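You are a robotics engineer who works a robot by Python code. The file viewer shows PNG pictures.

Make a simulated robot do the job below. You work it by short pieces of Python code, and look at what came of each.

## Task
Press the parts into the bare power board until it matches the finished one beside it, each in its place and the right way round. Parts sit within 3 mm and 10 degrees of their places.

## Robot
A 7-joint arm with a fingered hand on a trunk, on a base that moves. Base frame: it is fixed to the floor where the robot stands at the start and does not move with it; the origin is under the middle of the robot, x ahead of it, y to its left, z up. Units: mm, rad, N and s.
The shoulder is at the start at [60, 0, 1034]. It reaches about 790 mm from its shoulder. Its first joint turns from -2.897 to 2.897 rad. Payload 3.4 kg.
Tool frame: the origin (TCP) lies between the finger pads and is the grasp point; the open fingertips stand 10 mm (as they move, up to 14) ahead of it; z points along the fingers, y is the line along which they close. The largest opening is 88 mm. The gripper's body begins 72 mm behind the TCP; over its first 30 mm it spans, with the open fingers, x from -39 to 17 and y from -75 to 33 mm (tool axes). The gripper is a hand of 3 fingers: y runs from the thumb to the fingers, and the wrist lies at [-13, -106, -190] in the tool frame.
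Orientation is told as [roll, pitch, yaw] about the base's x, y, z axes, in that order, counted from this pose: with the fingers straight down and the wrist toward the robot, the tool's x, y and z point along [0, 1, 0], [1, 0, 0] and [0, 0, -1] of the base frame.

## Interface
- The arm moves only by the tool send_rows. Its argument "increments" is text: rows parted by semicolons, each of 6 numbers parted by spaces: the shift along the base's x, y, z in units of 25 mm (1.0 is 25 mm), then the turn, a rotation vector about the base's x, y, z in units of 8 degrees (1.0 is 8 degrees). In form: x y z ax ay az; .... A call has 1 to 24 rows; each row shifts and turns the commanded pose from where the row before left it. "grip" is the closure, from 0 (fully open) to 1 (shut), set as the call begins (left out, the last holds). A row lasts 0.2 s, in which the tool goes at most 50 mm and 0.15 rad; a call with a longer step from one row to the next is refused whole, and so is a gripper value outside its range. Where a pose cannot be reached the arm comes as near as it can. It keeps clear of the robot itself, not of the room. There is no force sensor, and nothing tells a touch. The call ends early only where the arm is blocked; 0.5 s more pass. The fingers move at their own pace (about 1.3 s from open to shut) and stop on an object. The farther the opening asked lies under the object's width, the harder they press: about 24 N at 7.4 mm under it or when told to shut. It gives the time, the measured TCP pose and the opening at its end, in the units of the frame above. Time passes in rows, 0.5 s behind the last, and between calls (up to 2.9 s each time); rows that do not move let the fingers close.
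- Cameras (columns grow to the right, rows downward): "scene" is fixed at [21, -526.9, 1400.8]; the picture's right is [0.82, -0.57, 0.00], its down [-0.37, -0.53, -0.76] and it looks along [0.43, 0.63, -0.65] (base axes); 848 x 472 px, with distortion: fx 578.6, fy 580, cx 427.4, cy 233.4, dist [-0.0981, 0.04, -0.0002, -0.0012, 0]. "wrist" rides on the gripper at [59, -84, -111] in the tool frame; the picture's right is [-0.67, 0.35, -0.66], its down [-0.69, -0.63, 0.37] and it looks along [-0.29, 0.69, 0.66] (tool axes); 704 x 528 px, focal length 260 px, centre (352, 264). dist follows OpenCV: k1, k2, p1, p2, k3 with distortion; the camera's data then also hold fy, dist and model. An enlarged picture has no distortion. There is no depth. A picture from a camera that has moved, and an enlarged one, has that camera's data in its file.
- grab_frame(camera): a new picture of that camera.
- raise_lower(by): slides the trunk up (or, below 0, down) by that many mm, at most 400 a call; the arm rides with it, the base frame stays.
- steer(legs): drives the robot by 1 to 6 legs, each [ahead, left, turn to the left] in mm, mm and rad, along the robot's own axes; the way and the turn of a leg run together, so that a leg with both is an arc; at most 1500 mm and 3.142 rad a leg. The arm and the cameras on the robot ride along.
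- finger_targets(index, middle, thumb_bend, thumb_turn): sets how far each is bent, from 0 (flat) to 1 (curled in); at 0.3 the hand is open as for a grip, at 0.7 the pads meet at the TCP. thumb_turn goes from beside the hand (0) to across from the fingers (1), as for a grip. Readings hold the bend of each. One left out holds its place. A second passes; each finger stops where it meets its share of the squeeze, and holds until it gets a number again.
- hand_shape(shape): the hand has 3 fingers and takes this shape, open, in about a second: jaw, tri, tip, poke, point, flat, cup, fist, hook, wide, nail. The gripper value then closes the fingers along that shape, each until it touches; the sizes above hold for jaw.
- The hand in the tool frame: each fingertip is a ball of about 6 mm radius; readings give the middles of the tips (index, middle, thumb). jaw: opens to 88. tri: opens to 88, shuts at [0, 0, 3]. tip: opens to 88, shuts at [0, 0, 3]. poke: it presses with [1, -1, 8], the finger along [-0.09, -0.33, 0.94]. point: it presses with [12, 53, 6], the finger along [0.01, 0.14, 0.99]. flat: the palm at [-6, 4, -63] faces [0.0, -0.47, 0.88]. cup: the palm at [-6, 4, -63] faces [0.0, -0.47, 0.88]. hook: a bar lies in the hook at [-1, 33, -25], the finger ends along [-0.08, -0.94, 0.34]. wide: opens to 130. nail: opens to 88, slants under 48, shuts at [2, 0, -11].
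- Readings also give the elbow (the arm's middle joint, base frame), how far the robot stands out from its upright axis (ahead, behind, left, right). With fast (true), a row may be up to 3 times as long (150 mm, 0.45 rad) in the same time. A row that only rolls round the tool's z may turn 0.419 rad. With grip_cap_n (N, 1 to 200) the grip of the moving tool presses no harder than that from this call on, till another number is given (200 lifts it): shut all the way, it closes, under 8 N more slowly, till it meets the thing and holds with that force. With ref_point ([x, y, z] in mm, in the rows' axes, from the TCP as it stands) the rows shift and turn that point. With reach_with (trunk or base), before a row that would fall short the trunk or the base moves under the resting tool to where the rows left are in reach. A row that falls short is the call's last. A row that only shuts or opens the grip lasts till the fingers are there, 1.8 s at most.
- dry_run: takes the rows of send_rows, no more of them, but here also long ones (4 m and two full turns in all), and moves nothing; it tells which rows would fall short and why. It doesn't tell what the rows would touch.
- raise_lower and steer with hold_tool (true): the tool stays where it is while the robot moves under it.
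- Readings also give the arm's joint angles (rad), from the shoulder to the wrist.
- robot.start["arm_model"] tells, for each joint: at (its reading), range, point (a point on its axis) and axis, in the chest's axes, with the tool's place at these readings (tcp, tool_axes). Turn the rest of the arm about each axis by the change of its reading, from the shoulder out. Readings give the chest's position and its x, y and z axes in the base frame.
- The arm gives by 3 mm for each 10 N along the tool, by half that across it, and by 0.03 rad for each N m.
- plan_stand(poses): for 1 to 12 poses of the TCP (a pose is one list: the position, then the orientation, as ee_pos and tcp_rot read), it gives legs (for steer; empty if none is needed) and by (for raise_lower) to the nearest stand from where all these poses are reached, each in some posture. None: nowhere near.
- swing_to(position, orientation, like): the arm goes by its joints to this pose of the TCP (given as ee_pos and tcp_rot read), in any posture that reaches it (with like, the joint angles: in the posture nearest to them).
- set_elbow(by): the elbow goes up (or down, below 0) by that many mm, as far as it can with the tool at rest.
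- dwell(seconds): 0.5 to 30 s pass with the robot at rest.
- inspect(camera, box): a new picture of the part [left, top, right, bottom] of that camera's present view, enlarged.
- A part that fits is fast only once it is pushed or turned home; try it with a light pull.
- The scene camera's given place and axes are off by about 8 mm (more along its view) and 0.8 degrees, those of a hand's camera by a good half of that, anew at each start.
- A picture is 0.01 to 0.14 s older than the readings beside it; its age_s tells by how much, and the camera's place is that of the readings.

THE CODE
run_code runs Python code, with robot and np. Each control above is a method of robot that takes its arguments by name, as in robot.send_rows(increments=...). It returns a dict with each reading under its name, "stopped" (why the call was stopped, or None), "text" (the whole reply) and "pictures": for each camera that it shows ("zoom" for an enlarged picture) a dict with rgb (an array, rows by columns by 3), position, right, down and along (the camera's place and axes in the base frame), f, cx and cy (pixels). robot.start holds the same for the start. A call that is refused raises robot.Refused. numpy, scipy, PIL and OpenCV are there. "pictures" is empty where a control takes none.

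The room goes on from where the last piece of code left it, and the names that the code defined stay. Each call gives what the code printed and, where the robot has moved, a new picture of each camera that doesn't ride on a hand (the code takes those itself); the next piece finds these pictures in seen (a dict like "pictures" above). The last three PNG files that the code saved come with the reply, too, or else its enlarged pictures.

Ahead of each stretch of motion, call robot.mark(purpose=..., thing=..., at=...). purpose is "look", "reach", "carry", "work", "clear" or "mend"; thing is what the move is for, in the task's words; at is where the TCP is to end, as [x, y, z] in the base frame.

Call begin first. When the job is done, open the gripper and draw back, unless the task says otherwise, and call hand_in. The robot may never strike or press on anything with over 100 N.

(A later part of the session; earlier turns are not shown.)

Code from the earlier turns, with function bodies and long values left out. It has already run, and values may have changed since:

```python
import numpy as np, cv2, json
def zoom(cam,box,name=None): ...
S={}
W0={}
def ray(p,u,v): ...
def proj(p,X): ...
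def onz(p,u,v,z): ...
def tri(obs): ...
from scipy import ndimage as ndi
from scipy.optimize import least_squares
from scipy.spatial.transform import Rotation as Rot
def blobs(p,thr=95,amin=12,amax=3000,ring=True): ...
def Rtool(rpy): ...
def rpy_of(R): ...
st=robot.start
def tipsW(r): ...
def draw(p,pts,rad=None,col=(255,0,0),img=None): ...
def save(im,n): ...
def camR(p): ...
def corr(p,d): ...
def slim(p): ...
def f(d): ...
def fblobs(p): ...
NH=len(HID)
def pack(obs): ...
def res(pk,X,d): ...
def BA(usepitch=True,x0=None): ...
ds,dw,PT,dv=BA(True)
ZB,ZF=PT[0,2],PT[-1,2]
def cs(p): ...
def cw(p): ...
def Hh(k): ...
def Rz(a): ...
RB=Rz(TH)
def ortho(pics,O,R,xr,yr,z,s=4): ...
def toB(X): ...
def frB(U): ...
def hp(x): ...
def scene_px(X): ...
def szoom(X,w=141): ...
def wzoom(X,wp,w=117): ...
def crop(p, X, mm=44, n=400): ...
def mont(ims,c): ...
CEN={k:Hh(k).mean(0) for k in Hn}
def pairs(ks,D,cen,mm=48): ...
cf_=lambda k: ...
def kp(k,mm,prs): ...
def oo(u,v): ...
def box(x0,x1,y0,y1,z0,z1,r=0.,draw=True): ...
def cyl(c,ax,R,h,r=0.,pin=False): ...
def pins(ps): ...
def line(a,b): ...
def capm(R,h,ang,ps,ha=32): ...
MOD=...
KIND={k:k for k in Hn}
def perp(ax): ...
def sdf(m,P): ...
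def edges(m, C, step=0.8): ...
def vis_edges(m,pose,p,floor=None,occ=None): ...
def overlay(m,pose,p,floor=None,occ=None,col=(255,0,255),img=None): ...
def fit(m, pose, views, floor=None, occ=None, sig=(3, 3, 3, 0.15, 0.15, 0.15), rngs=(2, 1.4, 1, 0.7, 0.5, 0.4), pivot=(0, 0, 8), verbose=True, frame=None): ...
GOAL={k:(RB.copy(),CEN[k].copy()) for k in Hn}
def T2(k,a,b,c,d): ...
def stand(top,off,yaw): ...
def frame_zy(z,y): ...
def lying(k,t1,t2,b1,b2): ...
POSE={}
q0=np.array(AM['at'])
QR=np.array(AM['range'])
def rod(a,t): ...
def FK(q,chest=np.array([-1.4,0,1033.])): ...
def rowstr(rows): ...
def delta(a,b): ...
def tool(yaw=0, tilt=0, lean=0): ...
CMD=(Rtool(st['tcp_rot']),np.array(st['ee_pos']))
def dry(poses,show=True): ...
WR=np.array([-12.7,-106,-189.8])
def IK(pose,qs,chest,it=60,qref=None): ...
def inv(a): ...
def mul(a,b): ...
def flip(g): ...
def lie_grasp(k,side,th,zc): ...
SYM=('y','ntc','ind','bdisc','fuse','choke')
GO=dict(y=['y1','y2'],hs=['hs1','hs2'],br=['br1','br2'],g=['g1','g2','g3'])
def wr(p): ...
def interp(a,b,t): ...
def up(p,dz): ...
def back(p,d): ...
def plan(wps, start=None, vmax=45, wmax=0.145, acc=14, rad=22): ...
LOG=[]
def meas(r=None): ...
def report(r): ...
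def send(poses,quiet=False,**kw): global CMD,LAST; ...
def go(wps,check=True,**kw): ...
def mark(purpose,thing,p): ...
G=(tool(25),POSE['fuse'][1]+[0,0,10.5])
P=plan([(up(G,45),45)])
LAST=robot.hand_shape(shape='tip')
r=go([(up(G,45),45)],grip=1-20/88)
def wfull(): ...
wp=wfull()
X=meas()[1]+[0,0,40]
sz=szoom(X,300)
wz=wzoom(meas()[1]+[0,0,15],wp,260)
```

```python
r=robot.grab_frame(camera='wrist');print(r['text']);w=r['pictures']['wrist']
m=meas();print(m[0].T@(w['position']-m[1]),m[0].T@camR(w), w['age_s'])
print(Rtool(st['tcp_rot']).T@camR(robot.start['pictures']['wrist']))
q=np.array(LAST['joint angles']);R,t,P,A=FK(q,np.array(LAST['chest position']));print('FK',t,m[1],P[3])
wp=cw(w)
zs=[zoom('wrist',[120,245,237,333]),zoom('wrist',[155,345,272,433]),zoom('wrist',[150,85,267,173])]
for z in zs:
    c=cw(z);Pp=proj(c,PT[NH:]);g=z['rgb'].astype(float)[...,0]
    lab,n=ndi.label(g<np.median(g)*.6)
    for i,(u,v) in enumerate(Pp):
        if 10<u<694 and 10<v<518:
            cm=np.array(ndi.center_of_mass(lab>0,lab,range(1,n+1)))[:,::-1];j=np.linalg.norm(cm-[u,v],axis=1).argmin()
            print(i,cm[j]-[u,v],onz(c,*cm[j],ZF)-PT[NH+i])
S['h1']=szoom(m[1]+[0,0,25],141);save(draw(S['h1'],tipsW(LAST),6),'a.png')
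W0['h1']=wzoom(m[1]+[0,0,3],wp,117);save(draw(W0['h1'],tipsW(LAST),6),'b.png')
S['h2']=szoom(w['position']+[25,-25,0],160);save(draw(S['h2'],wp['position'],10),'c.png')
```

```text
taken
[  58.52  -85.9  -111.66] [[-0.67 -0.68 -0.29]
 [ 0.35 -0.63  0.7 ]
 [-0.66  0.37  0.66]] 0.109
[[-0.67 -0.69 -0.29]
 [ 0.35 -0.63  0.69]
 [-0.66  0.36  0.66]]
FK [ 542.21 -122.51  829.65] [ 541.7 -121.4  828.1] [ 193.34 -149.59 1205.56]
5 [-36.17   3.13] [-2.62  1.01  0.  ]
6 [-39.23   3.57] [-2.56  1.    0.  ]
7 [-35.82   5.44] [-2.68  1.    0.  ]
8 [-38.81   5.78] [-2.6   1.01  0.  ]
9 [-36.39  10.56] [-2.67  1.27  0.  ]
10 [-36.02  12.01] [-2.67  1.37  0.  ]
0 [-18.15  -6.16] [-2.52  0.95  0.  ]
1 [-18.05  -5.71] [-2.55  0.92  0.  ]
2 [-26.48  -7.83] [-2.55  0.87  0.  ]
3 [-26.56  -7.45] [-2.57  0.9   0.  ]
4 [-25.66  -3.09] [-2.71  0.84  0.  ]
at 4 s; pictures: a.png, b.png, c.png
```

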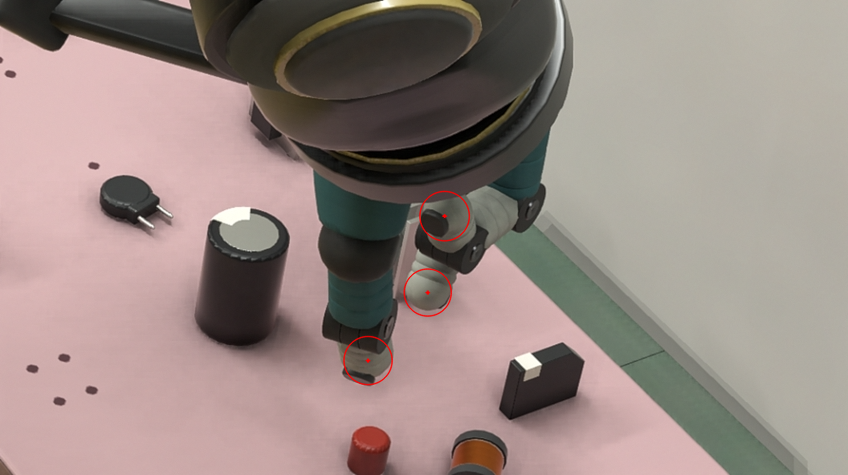

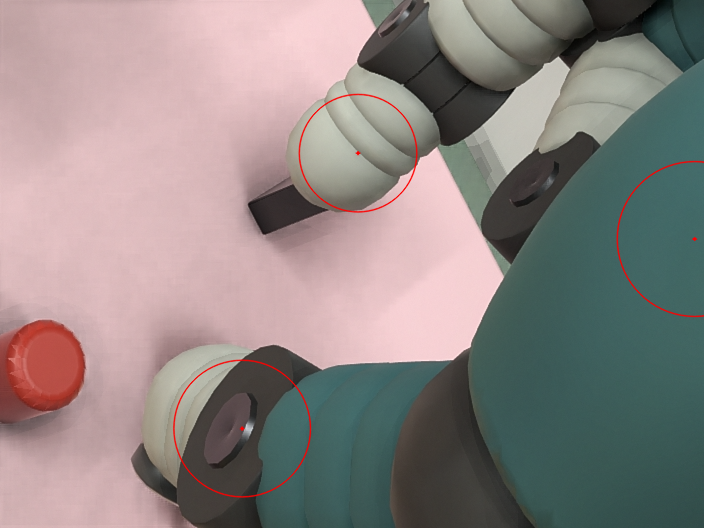

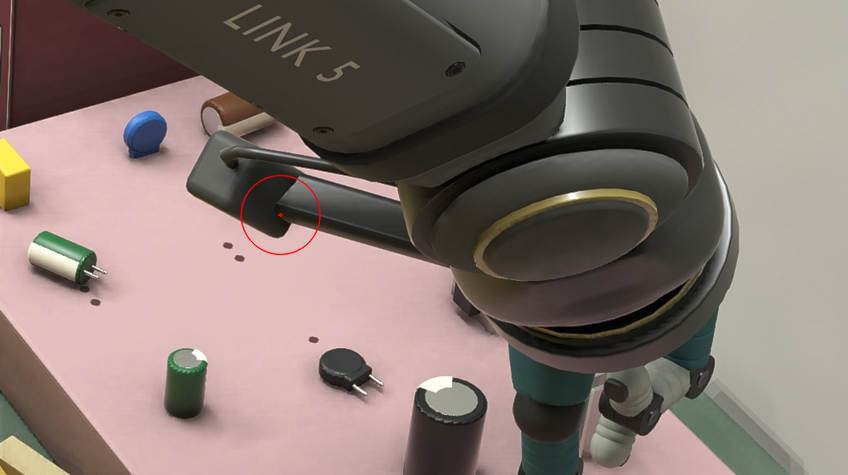

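```python
MAP=PT.copy()
def holeblobs(z,pred,X):
    # dark, isolated, hole-sized blobs
    g=z['rgb'].astype(np.float32).max(2);V=X-z['position'];d=V@z['along'];rr=1.3*z['f']/d
    k=int(min(max(rr.max()*4.5,9),101))|1;bg=cv2.morphologyEx(cv2.GaussianBlur(g,(0,0),1),cv2.MORPH_CLOSE,np.ones((k,k),np.uint8))
    n,lab,stt,cen=cv2.connectedComponentsWithStats((g<bg*.68).astype(np.uint8));out=[]
    for i in range(1,n):
        x,y,w,h,a=stt[i]
        if a<6 or x<5 or y<5 or x+w>g.shape[1]-5 or y+h>g.shape[0]-5: continue
        o,dr=ray(z,*cen[i]);t=(X[0,2]-o[2])/dr[2]
        if t<0: continue
        c=o+dr*t;an=np.linspace(0,2*np.pi,24,endpoint=False);E=proj(z,c+1.3*np.c_[np.cos(an),np.sin(an),0*an]);A=cv2.contourArea(E.astype(np.float32))
        if not .55<a/A<1.6: continue
        sz=np.ptp(E,axis=0)
        if w>sz[0]*1.35+2 or h>sz[1]*1.35+2 or w<sz[0]*.7-1 or h<sz[1]*.7-1: continue
        sl=np.s_[y-4:y+h+4,x-4:x+w+4];mk=lab[sl]==i;G_=g[sl];lo=np.percentile(G_[mk],30)
        ring=ndi.binary_dilation(mk,iterations=3)&~ndi.binary_dilation(mk,iterations=2);hi=np.median(G_[ring])
        if lo>hi*.55 or np.percentile(G_[ring],4)<hi*.72: continue
        wt=np.clip((hi-G_)/(hi-lo)*1.4-.2,0,1)*ndi.binary_dilation(mk,iterations=2);cy,cx=ndi.center_of_mass(wt);out.append((cx+x-4,cy+y-4))
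    return np.array(out).reshape(-1,2)
VIEWS=[]
def locate(show=True,tw=200,guess=None):
    w=robot.grab_frame(camera='wrist')['pictures']['wrist'];d=dw.copy() if guess is None else guess.copy();wp=corr(w,d)
    uv=proj(wp,MAP);dep=(MAP-wp['position'])@wp['along'];todo=(uv[:,0]>4)&(uv[:,0]<700)&(uv[:,1]>4)&(uv[:,1]<524)&(dep>20)&(np.linalg.norm(MAP-wp['position'],axis=1)<420)
    todo&=~((uv[:,0]>400)&(uv[:,1]>260));det=[];th=tw*.75;nt=0
    while todo.any() and nt<9:
        U=uv[todo];best=None
        for c in U:
            for ox,oy in((0,0),(.35,.35),(-.35,.35),(.35,-.35),(-.35,-.35)):
                l=int(np.clip(c[0]+ox*tw-tw/2,0,704-tw));t=int(np.clip(c[1]+oy*th-th/2,0,528-th))
                m=(uv[:,0]>l+(12 if l>0 else 0))&(uv[:,0]<l+tw-(12 if l+tw<704 else 0))&(uv[:,1]>t+(12 if t>0 else 0))&(uv[:,1]<t+th-(12 if t+th<528 else 0))&todo
                if best is None or m.sum()>best[0].sum(): best=(m,l,t)
        m,l,t=best;todo&=~m;nt+=1
        z=zoom('wrist',[l,t,l+tw,t+th]);zc=corr(z,d)
        for lev in set(np.round(MAP[m,2],1)):
            mm=m&(np.abs(MAP[:,2]-lev)<.2)
            for u,v in holeblobs(zc,None,MAP[mm]): det.append((slim(z),u,v,onz(zc,u,v,MAP[mm][0,2])))
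    if len(det)<3: print('locate: few holes',len(det));return None
    Xd=np.array([q[3] for q in det]);D=MAP[None]-Xd[:,None];D[np.abs(D[...,2])>.5]=99;C=D[np.linalg.norm(D,axis=2)<7]
    sc=[np.exp(-.5*(np.linalg.norm(D-c,axis=2).min(1)/1.)**2).sum()-.02*c@c for c in C];c=C[int(np.argmax(sc))]
    E=np.linalg.norm(D-c,axis=2);idx=E.argmin(1);ok=E.min(1)<2.2;d0_=d.copy()
    for rep in range(3):
        ob=[(q[0],i,q[1],q[2]) for q,i,o in zip(det,idx,ok) if o];pk=pack(ob);X=MAP[[o[1] for o in ob]]
        s=least_squares(lambda x:np.r_[res(pk,X,x).ravel()/.35,(x-d0_)/[2,2,2,.006,.006,.006]],d,loss='cauchy' if rep else 'soft_l1',f_scale=3,x_scale=[1,1,1,.005,.005,.005]);d=s.x
        Xd=np.array([onz(corr(q[0],d),q[1],q[2],q[3][2]) for q in det]);E=np.linalg.norm(MAP[None]-Xd[:,None],axis=2);idx=E.argmin(1);ok=E.min(1)<(1.2,.7,.7)[rep]
    e=res(pk,X,d);wp=corr(w,d);Cv=np.linalg.inv(s.jac.T@s.jac);pc=np.array([0,20,150.]);J=np.c_[np.eye(3),-np.cross(np.eye(3),pc).T*-1]
    if show: print('locate: holes',len(set(o[1] for o in ob)),'rms px',e.std().round(2),'d',d[:3],d[3:]*1e3,'sd at tcp',np.sqrt(np.trace(J@Cv@J.T)).round(2))
    VIEWS.append(dict(w=slim(w),d=d,ob=ob,cmd=CMD,meas=meas(),r={k:v for k,v in LAST.items() if k!='pictures'}))
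    wp['d']=d;return wp
def wz(wp,X,w=117):
    u,v=proj(wp,X)[0];h=w*.75;u=np.clip(u,w/2,704-w/2);v=np.clip(v,h/2,528-h/2)
    return corr(zoom('wrist',[round(u-w/2),round(v-h/2),round(u-w/2)+w,round(v-h/2)+round(h)]),wp['d'])
wp=locate()
cam=(camR(wp),wp['position'])
for nm,p in(('cmd',CMD),('meas',meas())): print(nm,mul(inv(p),cam)[1])
c0=corr(robot.start['pictures']['wrist'],dw+dv[0]);print('start',mul(inv(meas(st)),(camR(c0),c0['position']))[1])
# fingertip balls as seen now, and the hand's joints
z=wz(wp,meas()[1]+[0,0,3]);sz=S['h1']
X,e=tri([(z,348,153),(sz,428,290)]);print('index',X,e,tipsW(LAST)[0]);X,e=tri([(z,212,415),(sz,364,358)]);print('thumb',X,e,tipsW(LAST)[2])
save(crop(sz,meas()[1]+[0,0,12],70,900)['rgb'],'a.png');save(z['rgb'],'b.png')
zz=wz(wp,meas()[1]+[0,0,50],200);save(zz['rgb'],'c.png')
```

```text
locate: holes 5 rms px 0.06 d [ 1.34 -4.46  4.41] [-4.46  0.2  -1.57] sd at tcp 0.78
cmd [  59.    -78.21 -108.42]
meas [  59.42  -79.56 -111.27]
start [  59.03  -79.29 -110.24]
index [ 556.65 -115.53  824.03] [0.9, 0.9] [ 556.24 -116.26  824.97]
thumb [ 526.06 -124.32  823.47] [0.6, 0.6] [ 525.48 -126.53  825.34]
at 4 s; pictures: a.png, b.png, c.png
```

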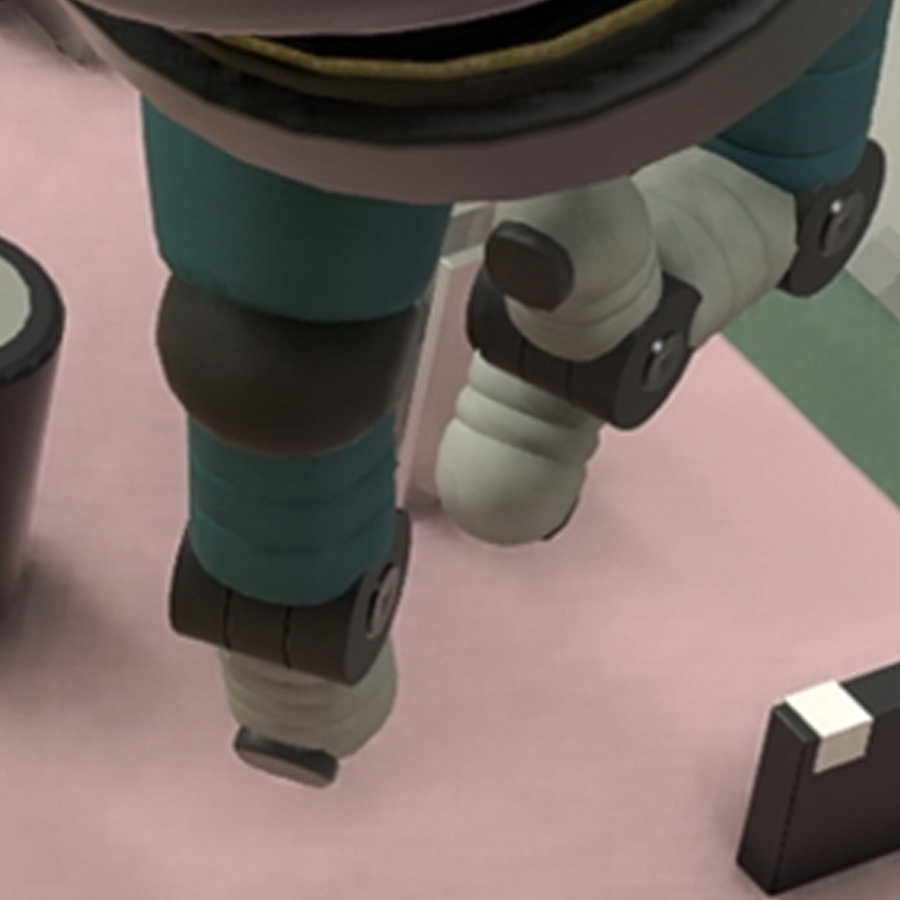

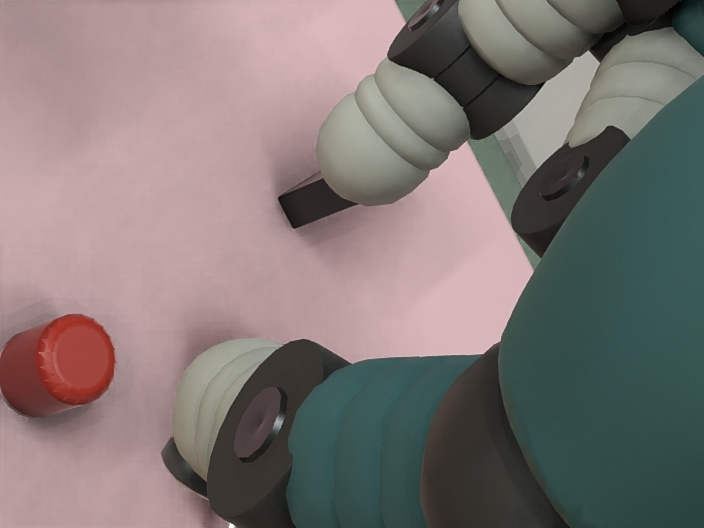

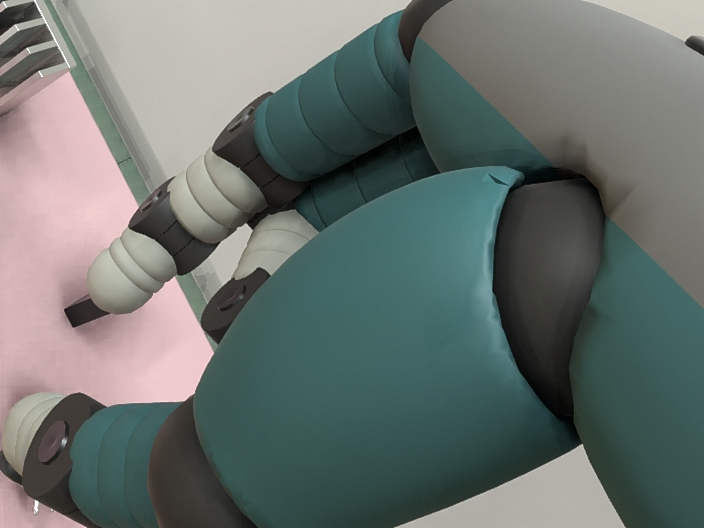

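```python
print([o[1]-NH for o in VIEWS[-1]['ob']])
zt=wz(wp,MAP[NH+6],200);g=zt['rgb'].astype(np.float32).max(2)
for i in(5,6,7,8,9):
    u,v=proj(zt,MAP[NH+i])[0].astype(int)
    if v<528: print(g[v,u-16:u+17:2])
print(holeblobs(zt,None,MAP[NH+5:NH+9]))
sc=crop(sz,meas()[1]+[0,0,12],70,900)
m=meas()
def tl(X): return (X-m[1])@m[0]
X,e=tri([(z,374,148),(sc,510,473)]);print('index',tl(X),e);X,e=tri([(z,240,405),(sc,310,690)]);print('thumb',tl(X),e)
print(LAST['fingertips'])
# joints: cut the wrist ray with the finger's plane
def cutx(p,u,v,x):
    o,d=ray(p,u,v);o=tl(o);d=d@m[0];return o+d*(x-o[0])/d[0]
print('thumb IP caps',cutx(zz,53,442,8),cutx(sc,385,603,-8))
print('thumb MP',cutx(sc,290,345,-1),cutx(zz,215,480,0))
print('thumb base',cutx(zz,550,290,0))
print('index DIP',cutx(zz,152,200,8),'PIP',cutx(zz,241,118,10),'MCP',cutx(zz,450,40,5))
print('middle DIP',cutx(sc,660,363,-14),cutx(zz,231,303,0),'PIP',cutx(sc,838,220,-16))
print('nail',cutx(sc,287,765,0),cutx(z,168,455,3))
save(zt['rgb'],'a.png')
```

```text
[np.int64(0), np.int64(1), np.int64(4), np.int64(5), np.int64(6)]
[226. 204. 142. 119. 118. 118. 118. 119. 117. 118. 118. 119. 119. 118. 134. 201. 226.]
[218. 167. 131. 121. 121. 122. 120. 120. 120. 118. 120. 119. 118. 120. 122. 153. 214.]
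[226. 220. 187. 128. 122. 122. 120. 120. 122. 121. 120. 119. 119. 119. 129. 197. 222.]
[224. 207. 153. 126. 124. 125. 125. 125. 124. 125. 124. 124. 126. 123. 126. 151. 213.]
[[428.29 242.65]
 [352.41 262.71]]
index [ 0.92 15.51  1.49] [0.1, 0.1]
thumb [  0.94 -15.14   3.03] [0.2, 0.2]
[[0.9, 15.4, 3.1], [-6.7, -3.3, -38.9], [-0.4, -17.0, 2.8]]
thumb IP caps [  8.   -25.31 -15.18] [ -8.   -26.1  -18.81]
thumb MP [ -1.   -36.36 -47.63] [  0.   -28.91 -37.99]
thumb base [  0.   -14.33 -75.9 ]
index DIP [ 8.   23.56 -9.74] PIP [ 10.    31.59 -28.82] MCP [  5.    32.85 -62.94]
middle DIP [-14.     2.81 -26.86] [  0.     0.27 -29.54] PIP [-16.    27.86 -25.94]
nail [  0.   -19.32   7.66] [  3.   -20.9    6.73]
at 4 s; pictures: a.png
```

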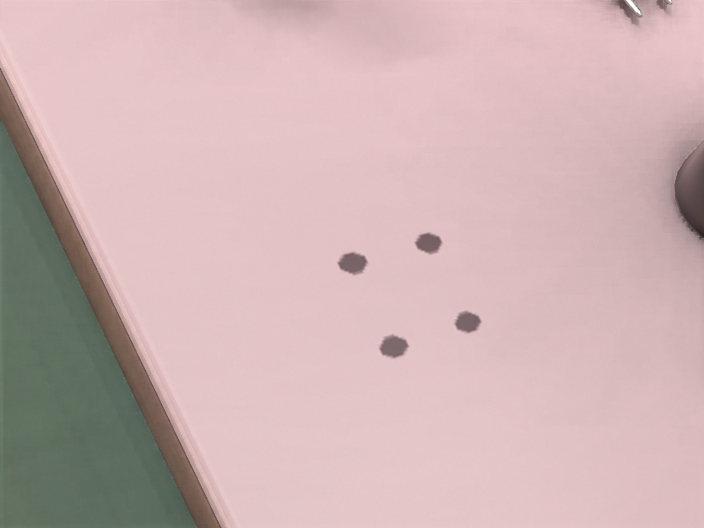

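```python
def holeblobs(z,pred,X):
    g=z['rgb'].astype(np.float32).max(2);V=X-z['position'];d=V@z['along'];R_=1.3 if X[0,2]<ZB+1 else 1.5;rr=R_*z['f']/d
    k=int(min(max(rr.max()*4.5,9),121))|1;bg=cv2.morphologyEx(cv2.GaussianBlur(g,(0,0),1),cv2.MORPH_CLOSE,np.ones((k,k),np.uint8))
    n,lab,stt,cen=cv2.connectedComponentsWithStats((g<bg*.74).astype(np.uint8));out=[]
    for i in range(1,n):
        x,y,w,h,a=stt[i]
        if a<6 or x<6 or y<6 or x+w>g.shape[1]-6 or y+h>g.shape[0]-6: continue
        o,dr=ray(z,*cen[i]);t=(X[0,2]-o[2])/dr[2]
        if t<0: continue
        c=o+dr*t;an=np.linspace(0,2*np.pi,24,endpoint=False);E=proj(z,c+R_*np.c_[np.cos(an),np.sin(an),0*an]);A=cv2.contourArea(E.astype(np.float32))
        if not .55<a/A<1.7: continue
        sz=np.ptp(E,axis=0)
        if w>sz[0]*1.35+2 or h>sz[1]*1.35+2 or w<sz[0]*.7-1 or h<sz[1]*.7-1: continue
        sl=np.s_[y-5:y+h+5,x-5:x+w+5];mk=lab[sl]==i;G_=g[sl];lo=np.percentile(G_[mk],30)
        ring=ndi.binary_dilation(mk,iterations=4)&~ndi.binary_dilation(mk,iterations=3);hi=np.median(G_[ring])
        if lo>hi*.66 or np.percentile(G_[ring],4)<hi*.75: continue
        wt=np.clip((hi-G_)/(hi-lo)*1.4-.2,0,1)*ndi.binary_dilation(mk,iterations=3);cy,cx=ndi.center_of_mass(wt);out.append((cx+x-5,cy+y-5))
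    return np.array(out).reshape(-1,2)
VIEWS.pop();wp=locate()
def campose(p): return camR(p),np.array(p['position'])
a=mul(inv(meas()),campose(wp));b=mul(inv(meas(st)),campose(c0));print(a[1],b[1],Rot.from_matrix(a[0]@b[0].T).as_rotvec()*1e3)
TCAM=interp(a,b,.5)
def true(wp): return mul(campose(wp),inv(TCAM))
ERR=(np.eye(3),np.zeros(3))
def seterr(wp):
    global ERR
    T=true(wp);ERR=(CMD[0]@T[0].T,CMD[1]-T[1]);print('true',toB(T[1]),'cmd-true',ERR[1]@RB,np.degrees(Rot.from_matrix(ERR[0]).as_rotvec())@RB,'meas-true',(meas()[1]-T[1])@RB);return T
def C_(D): return ERR[0]@D[0],D[1]+ERR[1]
T=seterr(wp)
k='fuse';V=[crop(wz(wp,POSE[k][1]+[0,0,5]),POSE[k][1]+[0,0,5],30),crop(szoom(POSE[k][1]),POSE[k][1]+[0,0,5],30)]
fit(MOD[k],POSE[k],V,floor=ZF,sig=(2,2,.5,.01,.01,.001));print(toB(POSE[k][1]))
def mid(r=None):
    t=np.array((r or LAST)['fingertips']);return (t[0]+t[2])/2
G=(tool(25),POSE[k][1]+[0,0,7.6]-tool(25)@mid())
mark('reach','red fuse',G)
r=go([(C_(up(G,8)),14),(C_(G),5)])
wp=locate();T=seterr(wp);print('left',(G[1]-T[1])@RB)
X=POSE[k][1]+[0,0,6]
save(np.hstack([draw(c,T[1]+np.array(LAST['fingertips'])@T[0].T,6) for c in(crop(wz(wp,X),X,50,700),crop(szoom(X),X,50,700))]),'a.png')
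```

```text
locate: holes 11 rms px 0.08 d [ 1.35 -4.4   4.51] [-4.16 -0.09 -1.33] sd at tcp 0.21
[  59.35  -79.52 -111.2 ] [  59.03  -79.29 -110.24] [-0.99  0.34 -0.42]
true [ 196.37 -177.57  828.61] cmd-true [-1.24  0.23  2.26] [0.24 0.01 0.03] meas-true [ 0.13 -0.16 -0.51]
  fit shift [ 0.05  0.   -0.01] turn [0.01 0.05 0.  ] med 0.07 n 120 sd [0.13 0.08 0.18] [0.54 0.56 0.06]
[ 195.13 -177.34  775.37]
t 4.9 stop None at [ 195.55 -176.86  787.9 ] off [ 0.84  0.14 -0.28] [ 0.25  0.02 -0.08] w 21.6 
  tips [[0.9, 15.4, 3.1], [-6.7, -3.3, -38.9], [-0.4, -17.0, 2.8]] q [-2.203, -0.874, -2.48, 1.745, -0.031, 0.192, -0.838] chest [-0.5, -0.2, 1034.8]
locate: holes 11 rms px 0.07 d [ 1.18 -5.33  3.45] [-3.85  1.54  0.34] sd at tcp 0.14
true [ 196.49 -176.36  788.86] cmd-true [-1.77 -0.65 -0.68] [-0.25 -0.17  0.13] meas-true [-0.93 -0.5  -0.96]
left [-0.53 -0.87 -2.94]
at 5 s; pictures: scene, a.png
```

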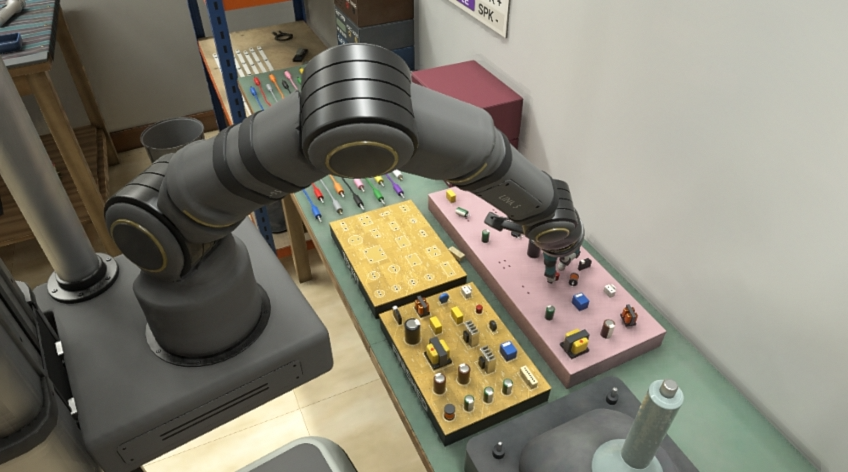

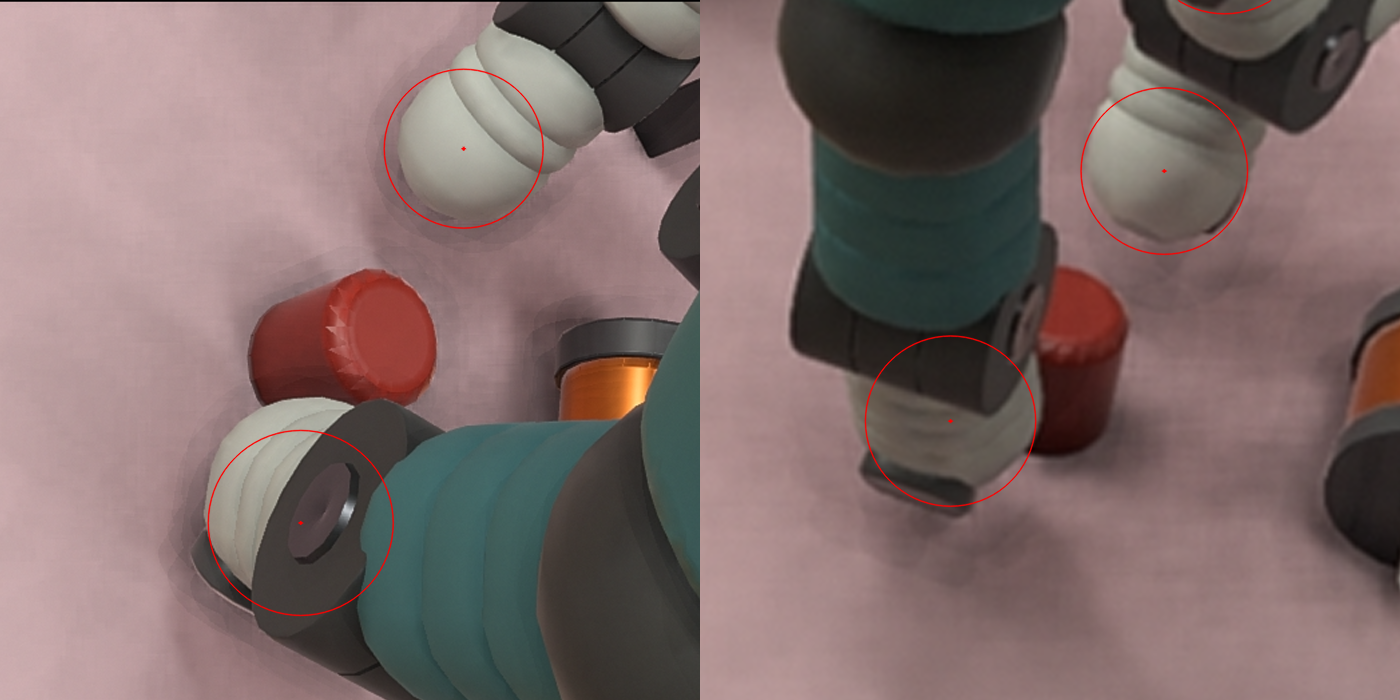

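```python
r=go([(C_(G),4)]);wp=locate();T=seterr(wp);print('left',(G[1]-T[1])@RB)
r=send([CMD],grip=1.0,grip_cap_n=15)
wp=locate();T=seterr(wp)
def tipsT(T): return T[1]+np.array(LAST['fingertips'])@T[0].T
def two(wp,X,mm=50,n=700): return [crop(wz(wp,X),X,mm,n),crop(szoom(X),X,mm,n)]
V=two(wp,X);save(np.hstack([draw(c,tipsT(T),6,img=overlay(MOD[k],POSE[k],c,ZF)) for c in V]),'a.png')
print(mul(inv(T),POSE[k])[1])
```

```text
t 5.5 stop None at [ 195.84 -179.35  785.8 ] off [ 1.65 -1.47  0.56] [ 0.04  0.2  -0.23] w 21.6 
  tips [[0.9, 15.4, 3.1], [-6.7, -3.3, -38.9], [-0.4, -17.0, 2.8]] q [-2.21, -0.874, -2.491, 1.751, -0.037, 0.176, -0.838] chest [-0.6, -0.2, 1034.8]
locate: holes 11 rms px 0.08 d [ 1.28 -5.3   3.78] [-5.41  0.75  0.3 ] sd at tcp 0.13
true [ 196.34 -177.58  785.64] cmd-true [-2.16 -0.3  -0.41] [-0.05 -0.05  0.22] meas-true [-0.51 -1.77  0.16]
left [-0.39  0.35  0.27]
t 7.1 stop None at [ 194.7  -179.22  785.8 ] off [ 0.52 -1.34  0.56] [ 0.04  0.2  -0.23] w 8.1 
  tips [[2.4, 9.1, 3.1], [-7.2, -3.4, -45.2], [-0.4, -7.2, 2.4]] q [-2.21, -0.873, -2.491, 1.752, -0.037, 0.176, -0.838] chest [-0.8, -0.2, 1034.8]
locate: holes 11 rms px 0.08 d [ 1.22 -5.14  3.96] [-5.4   0.65  0.08] sd at tcp 0.13
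true [ 195.87 -178.13  785.47] cmd-true [-1.69  0.25 -0.24] [-0.03 -0.08  0.24] meas-true [-1.17 -1.09  0.33]
[ 1.07 -0.34 10.1 ]
at 7 s; pictures: scene, a.png
```

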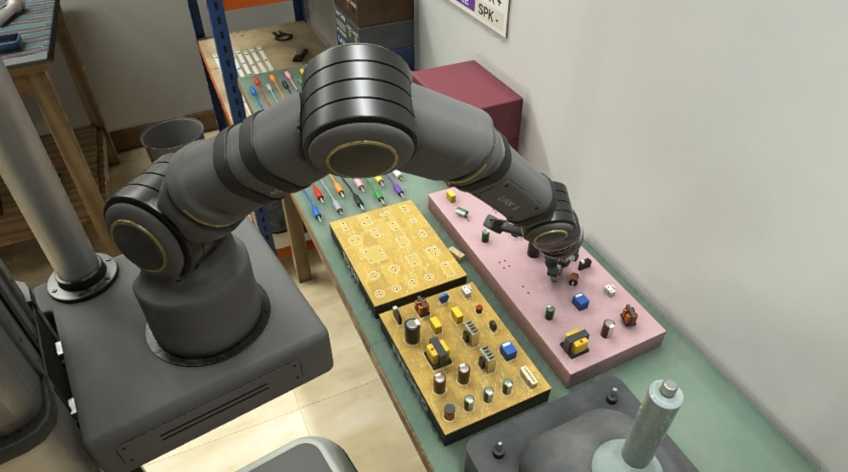

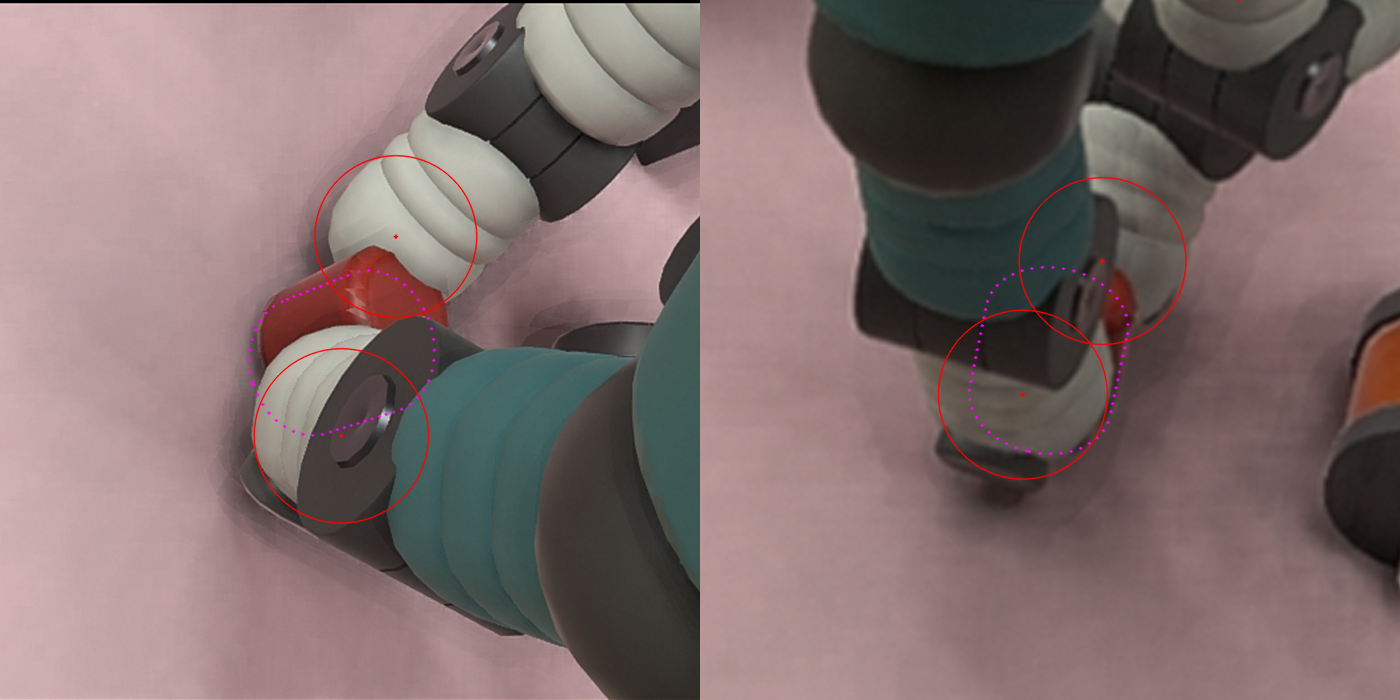

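```python
mark('carry','red fuse',up((tool(25),CEN['fuse']),10))
rel0=mul(inv(T),POSE[k])
r=go([(up(CMD,9),4),(up(CMD,35),12)])
wp=locate();T=seterr(wp);pp=mul(T,rel0);X=pp[1]+[0,0,4]
V=two(wp,X);save(np.hstack([draw(c,tipsT(T),6,img=overlay(MOD[k],pp,c)) for c in V]),'a.png')
save(np.hstack([c['rgb'] for c in two(wp,POSE[k][1],30,500)]),'b.png')
```

```text
t 8.7 stop None at [ 195.09 -179.77  820.4 ] off [ 0.9  -1.89  0.16] [ 0.04  0.2  -0.23] w 7.2 
  tips [[0.1, 7.2, 2.7], [-6.8, -1.7, -49.7], [-0.1, -8.0, 2.3]] q [-2.18, -0.782, -2.454, 1.773, -0.023, 0.241, -0.808] chest [-0.6, -0.1, 1034.7]
locate: holes 11 rms px 0.08 d [ 0.5  -4.54  4.68] [-4.54  1.43  0.42] sd at tcp 0.19
true [ 195.19 -178.    820.01] cmd-true [-1.01  0.12  0.23] [-0.04 -0.02  0.24] meas-true [-0.1  -1.77  0.39]
at 9 s; pictures: scene, a.png, b.png
```

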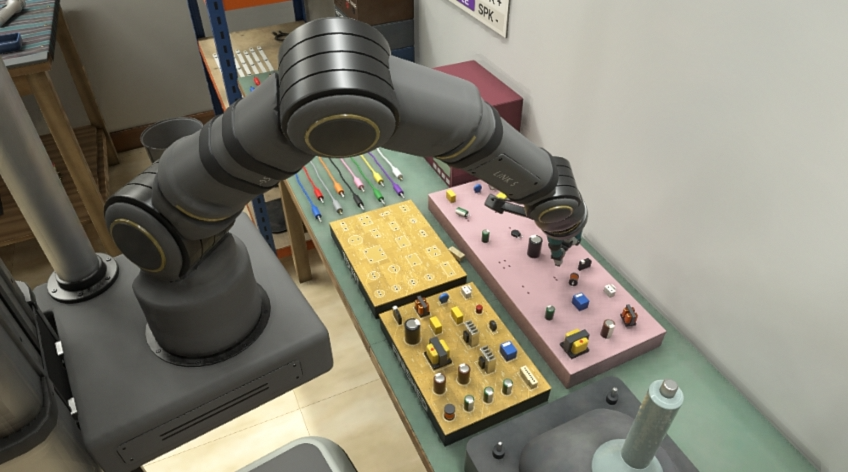

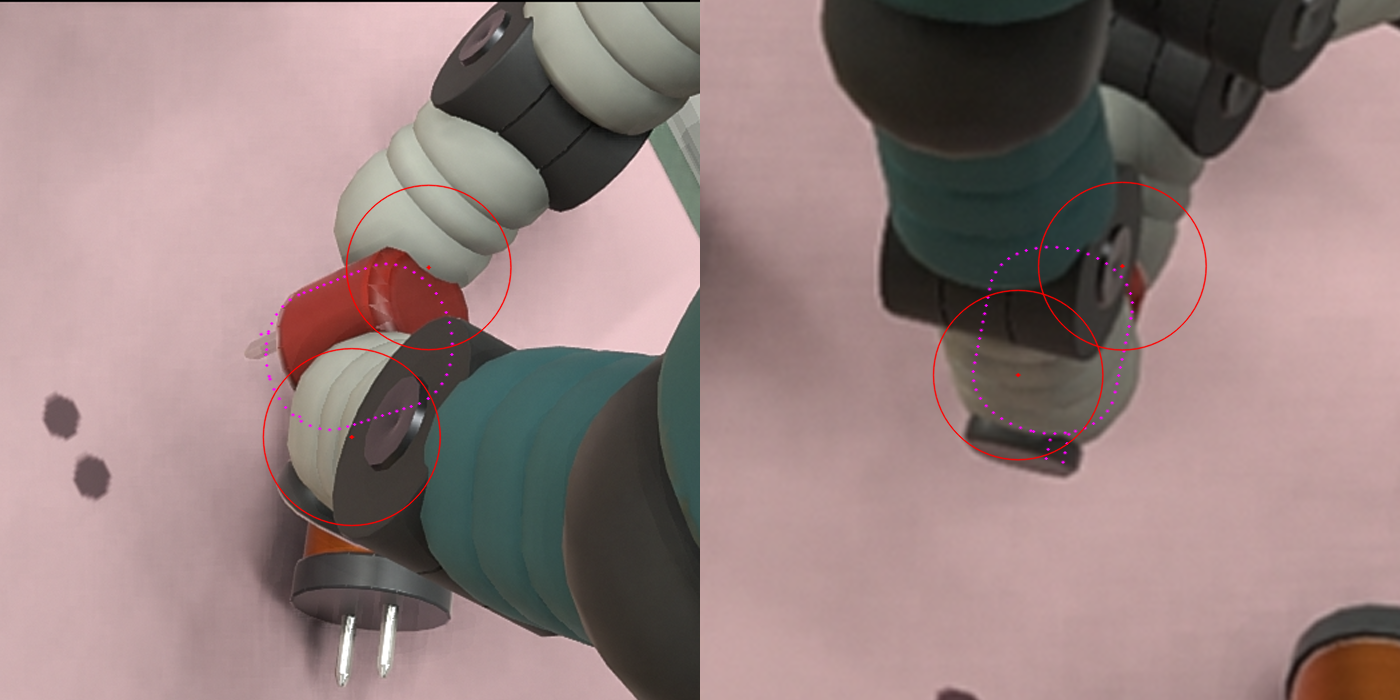

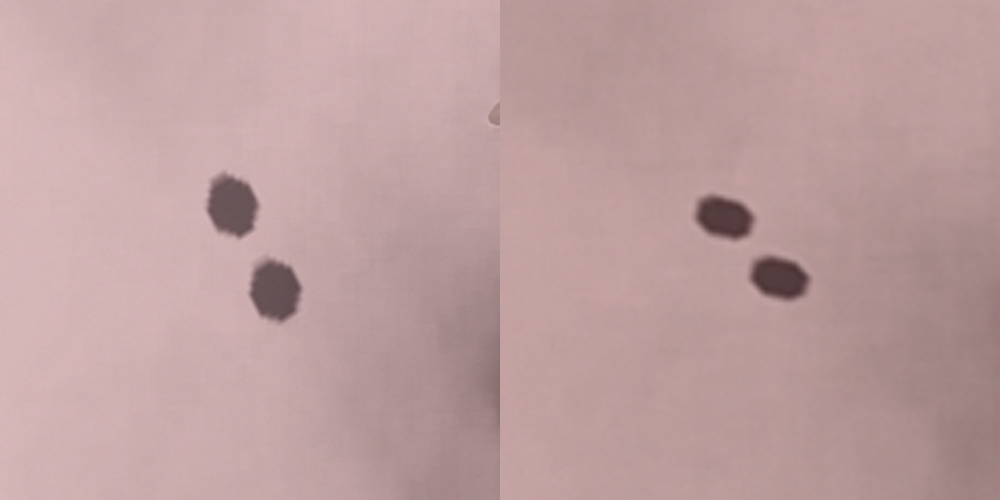

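```python
SHAPE='tip'
def hand_caps(w,shape=None):
    shape=shape or SHAPE;a=w/2+5.2;s=np.clip((a-8)/8,-.5,2)
    th=[([.3,-a,2.7],6.6),([0,-a-11+2*s,-16],8.3),([0,-a-21+5*s,-42],11),([0,-14,-76],14)]
    def fing(x,x2): return [([x,a,2.5],5.8),([x,a+9-1.5*s,-9.5],7.2),([x+(x2-x)*.3,a+20-4*s,-27],8.3),([x2,30,-63],10)]
    ch=[th]
    if shape=='tip': ch+=[fing(1,5),[([-7,-3,-42],6),([-7,2,-28],7.2),([-8,28,-26],8.3),([-12,30,-63],10)]]
    else: ch+=[fing(5,7),fing(-9,-12)]
    C=[];Rr=[]
    for c in ch:
        for (p,r1),(q,r2) in zip(c[:-1],c[1:]):
            p,q=np.array(p,float),np.array(q,float)
            for t in np.linspace(0,1,int(np.linalg.norm(p-q)/3)+2): C.append(p+(q-p)*t);Rr.append(r1+(r2-r1)*t)
    return np.array(C),np.array(Rr)
def occluder(T,w=None,pad=.8):
    C,Rr=hand_caps(LAST['gripper_width'] if w is None else w)
    ex=np.array([[-8,-8,-80],[-8,12,-78],[-13,-38,-100],[-13,-56,-123],[-13,-80,-155],[-13,-106,-190]]);er=np.array([26,26,36,42,42,48])
    C=np.vstack([C,ex])@T[0].T+T[1];Rr=np.r_[Rr,er]+pad
    def occ(X,cam):
        if len(X)==0: return np.zeros(0,bool)
        V=cam-X;V/=np.linalg.norm(V,axis=1)[:,None];D=C[None]-X[:,None];t=np.clip((D*V[:,None]).sum(2),1.0,None)
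        return (np.linalg.norm(D-t[...,None]*V[:,None],axis=2)<Rr).any(1)
    return occ
def inhand(k,wp,T,rel,sig=(2,1.2,1.5,.12,.15,.1),scene=True,floor=None,mm=None,name='a.png',rngs=(2,1.4,1,.7,.5,.4)):
    m=MOD[KIND[k]];pp=mul(T,rel);top=max(s['hi'][2] if s['t']=='box' else (s['c'][2]+(s['h'] if s['ax'][2]>.5 else s['R'])) for s in m if s['t']!='line')
    X=pp[1]+pp[0][:,2]*(top-6)/2;mm=mm or max(top+22,38)
    V=[crop(wz(wp,X,int(max(117,mm*3.1))),X,mm,640),crop(szoom(X),X,mm,640)];oc=occluder(T)
    pv=inv(rel)[0]@np.array([0,0,3.])+inv(rel)[1]
    ps=fit(m,pp,V if scene else V[:1],floor=floor,occ=oc,sig=sig,frame=T[0],pivot=pv,rngs=rngs)
    save(np.hstack([overlay(m,ps,c,floor,oc) for c in V]),name);globals()['VV']=V
    return mul(inv(T),ps)
def pinpts(k): return np.array([s['c'] for s in MOD[KIND[k]] if s['t']=='cyl' and s['pin']])
def where(k,go_,T,rel,goal=None):
    g=goal or GOAL[go_];d=mul(inv(g),mul(T,rel));P=pinpts(k);E=P@d[0].T+d[1]-P
    print('  part from goal: shift',d[1],'turn',np.degrees(Rot.from_matrix(d[0]).as_rotvec()),'pin tips off',np.round(E,2).tolist());return d
rel=inhand(k,wp,T,rel0,scene=False,name='b.png');print(rel[1],np.degrees(Rot.from_matrix(rel[0]@rel0[0].T).as_rotvec()))
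D=mul(up(GOAL[k],12),inv(rel));P=plan([(C_(up(D,38)),45),(C_(D),14)]);print(len(P));dry(P)
```

```text
fit shift [ 0.2   0.88 -1.  ] turn [ 0.3  -2.14  0.37] med 0.04 n 29 sd [0.54 0.79 1.11] [5.54 4.09 5.71]
[1.01 0.5  9.13] [ 0.3  -2.14  0.37]
10
every row is in reach
fingertips at the last pose, as now bent (base frame): [[447.0, 126.0, 789.0], [440.0, 114.0, 842.0], [431.0, 121.0, 790.0]]
at 9 s; pictures: scene, b.png
```

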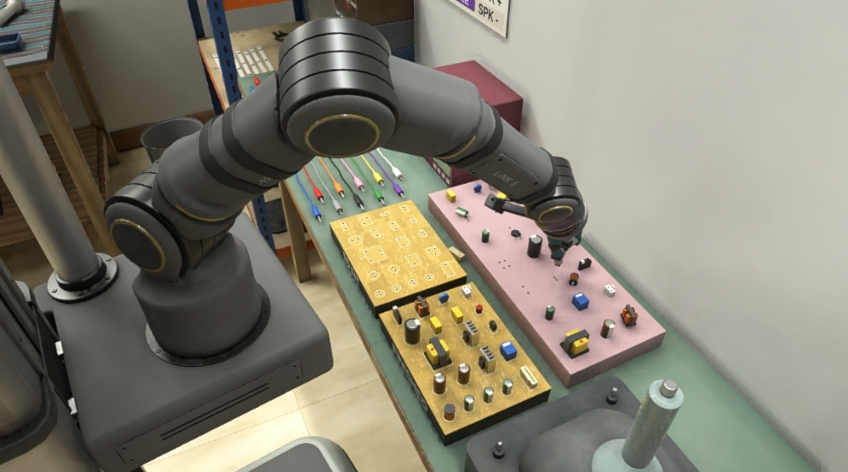

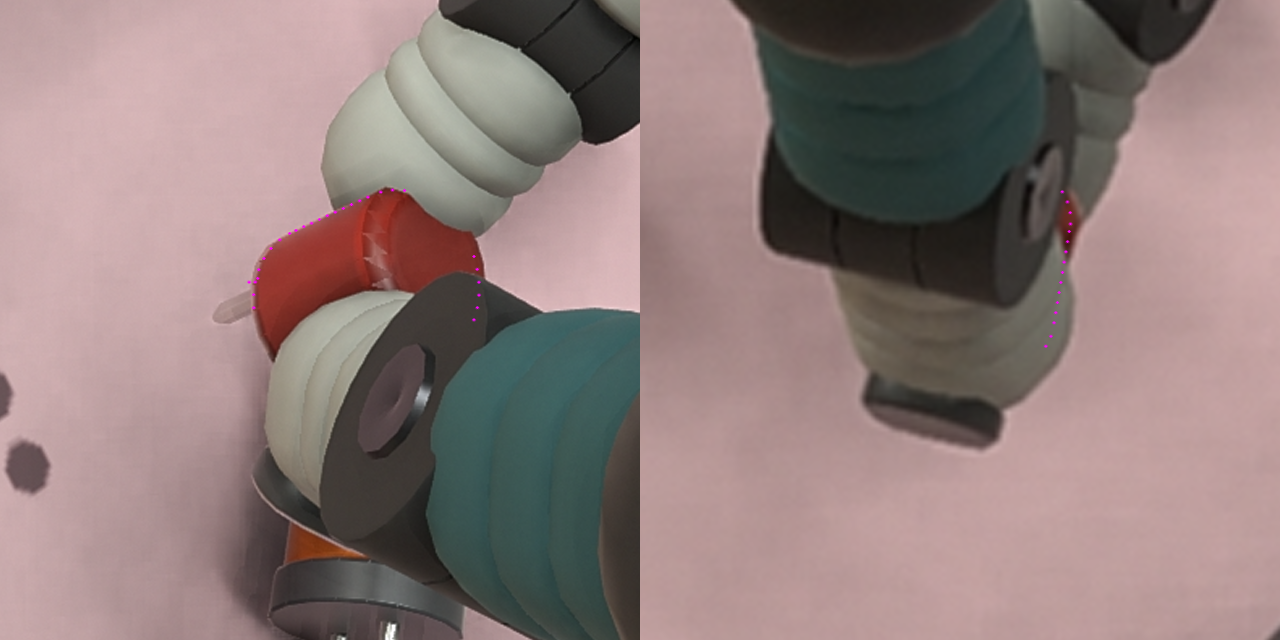

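```python
D=(tool(25),mul(up(GOAL[k],12),inv(rel))[1])
r=go([(C_((D[0],frB([170,-130,835]))),45),(C_(up(D,30)),45),(C_(D),12)])
wp=locate();T=seterr(wp)
rel=inhand(k,wp,T,rel,scene=False,name='b.png');where(k,k,T,rel)
save(np.hstack([c['rgb'] for c in VV]),'a.png')
```

```text
t 11.1 stop None at [ 59.9   47.73 792.8 ] off [ 3.61 -1.48  0.97] [-0.06  0.1  -0.  ] w 6.8 
  tips [[1.8, 8.9, 2.8], [-6.8, -1.7, -49.7], [1.3, -6.8, 1.7]] q [-2.731, -0.565, -2.438, 2.302, 0.73, -0.363, -0.974] chest [-0.6, 0.2, 1035.2]
locate: holes 22 rms px 0.12 d [ 0.34 -4.33  3.63] [-4.94  0.69  1.19] sd at tcp 0.06
true [ 59.63  48.77 792.23] cmd-true [-3.34  0.44 -0.4 ] [ 0.12 -0.13  0.02] meas-true [ 0.27 -1.04  0.57]
  fit shift [-1.21 -0.6   0.34] turn [ 0.72 -0.28 -0.18] med 0.32 n 18 sd [0.7  1.05 1.4 ] [6.4  5.56 5.73]
  part from goal: shift [ 2.32 -2.05 12.23] turn [-2.59  0.09 -0.57] pin tips off [[2.34, -2.32, 12.11], [2.28, -2.32, 12.36]]
at 11 s; pictures: scene, b.png, a.png
```

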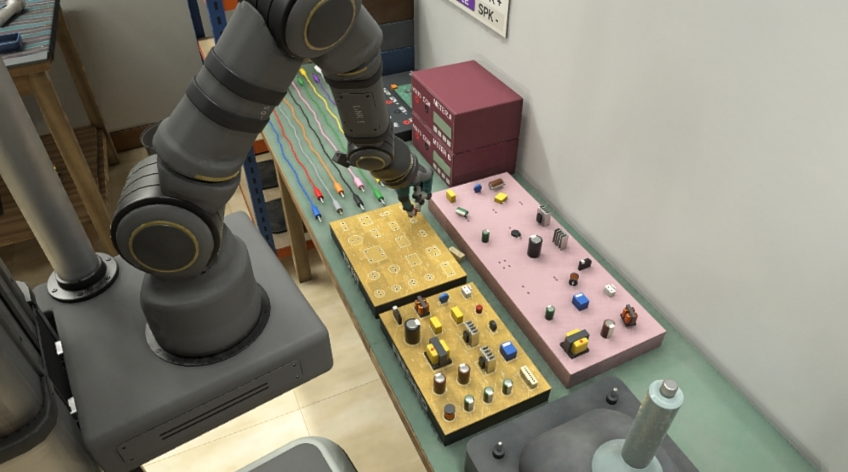

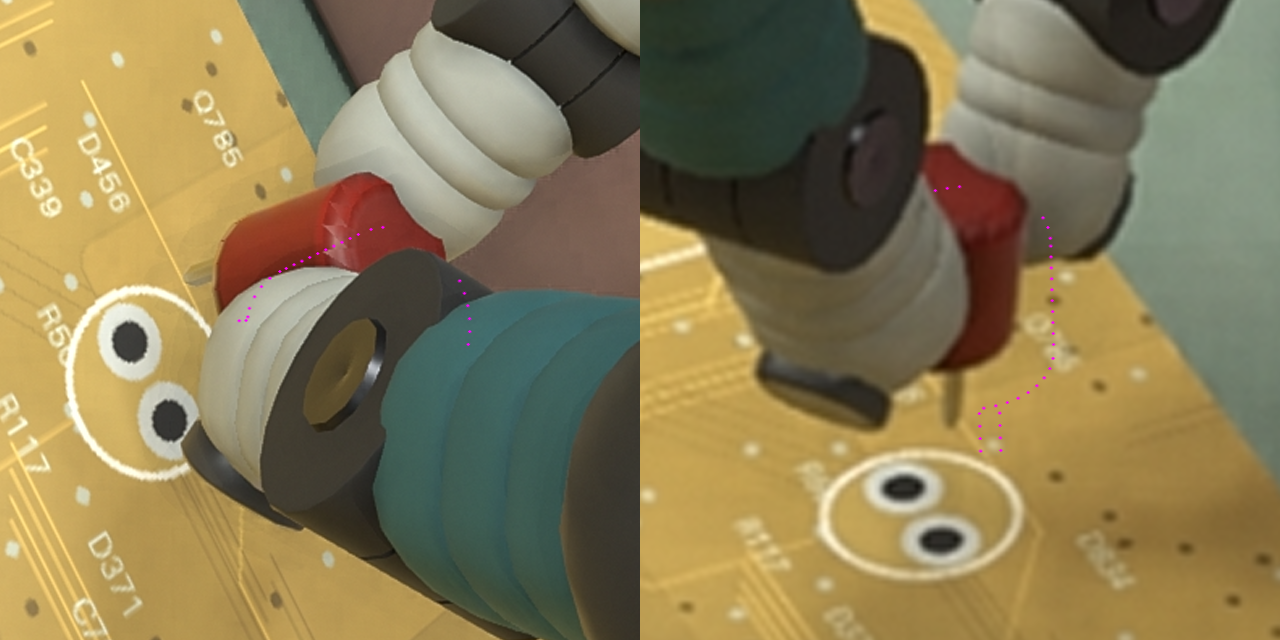

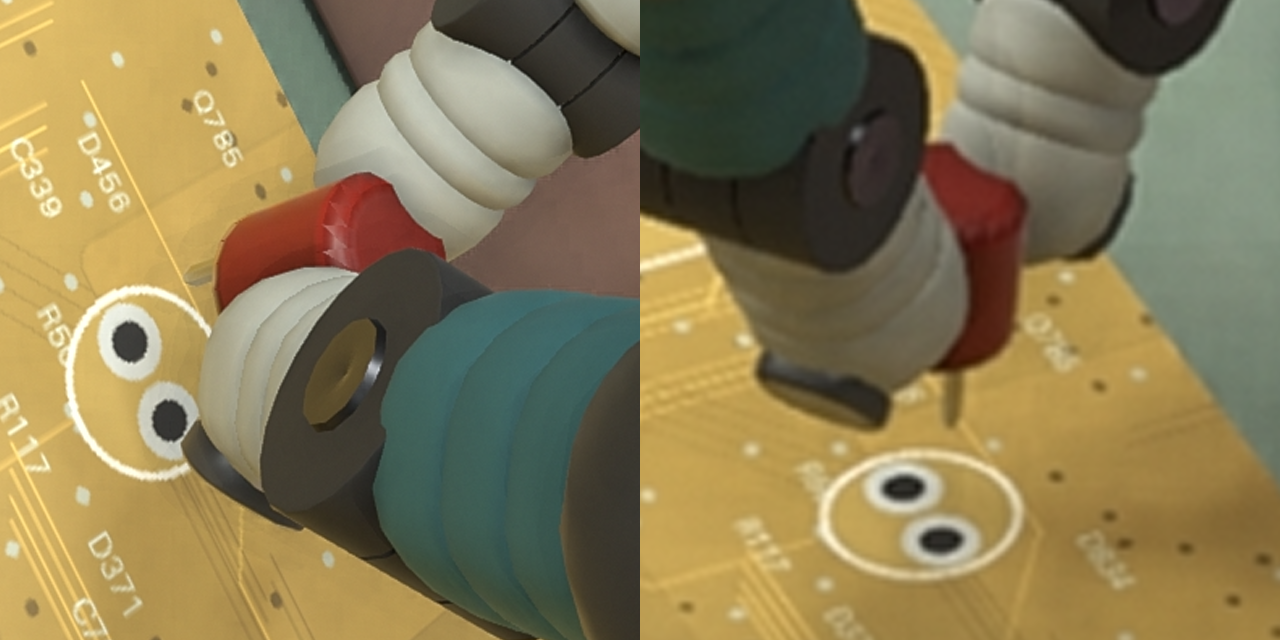

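```python
bx=[280,270,397,358]
a=zoom('wrist',bx);LAST=robot.dwell(seconds=.6);report(LAST);b=zoom('wrist',bx)
print(LAST['bend'],[l[1]['bend'] for l in LOG])
wp=locate();T=seterr(wp)
save(np.hstack([a['rgb'],b['rgb']]),'a.png')
```

```text
t 11.7 stop None at [ 59.66  48.   792.9 ] off [ 3.36 -1.21  1.07] [-0.06  0.1  -0.  ] w 6.8 
  tips [[1.8, 8.9, 2.8], [-6.8, -1.7, -49.7], [1.3, -6.8, 1.7]] q [-2.731, -0.565, -2.436, 2.304, 0.728, -0.363, -0.972] chest [-0.7, 0.4, 1035.1]
[0.68, 1.0, 0.68, 1.0] [[0.61, 0.93, 0.61, 1.0], [0.61, 0.93, 0.61, 1.0], [0.61, 0.93, 0.61, 1.0], [0.68, 0.97, 0.68, 1.0], [0.68, 1.0, 0.68, 1.0], [0.68, 1.0, 0.68, 1.0]]
locate: holes 21 rms px 0.11 d [ 0.26 -4.21  3.96] [-4.02  0.69  0.83] sd at tcp 0.06
true [ 59.67  49.11 791.97] cmd-true [-3.38  0.1  -0.14] [ 0.07 -0.09 -0.07] meas-true [-0.01 -1.11  0.93]
at 12 s; pictures: scene, a.png
```

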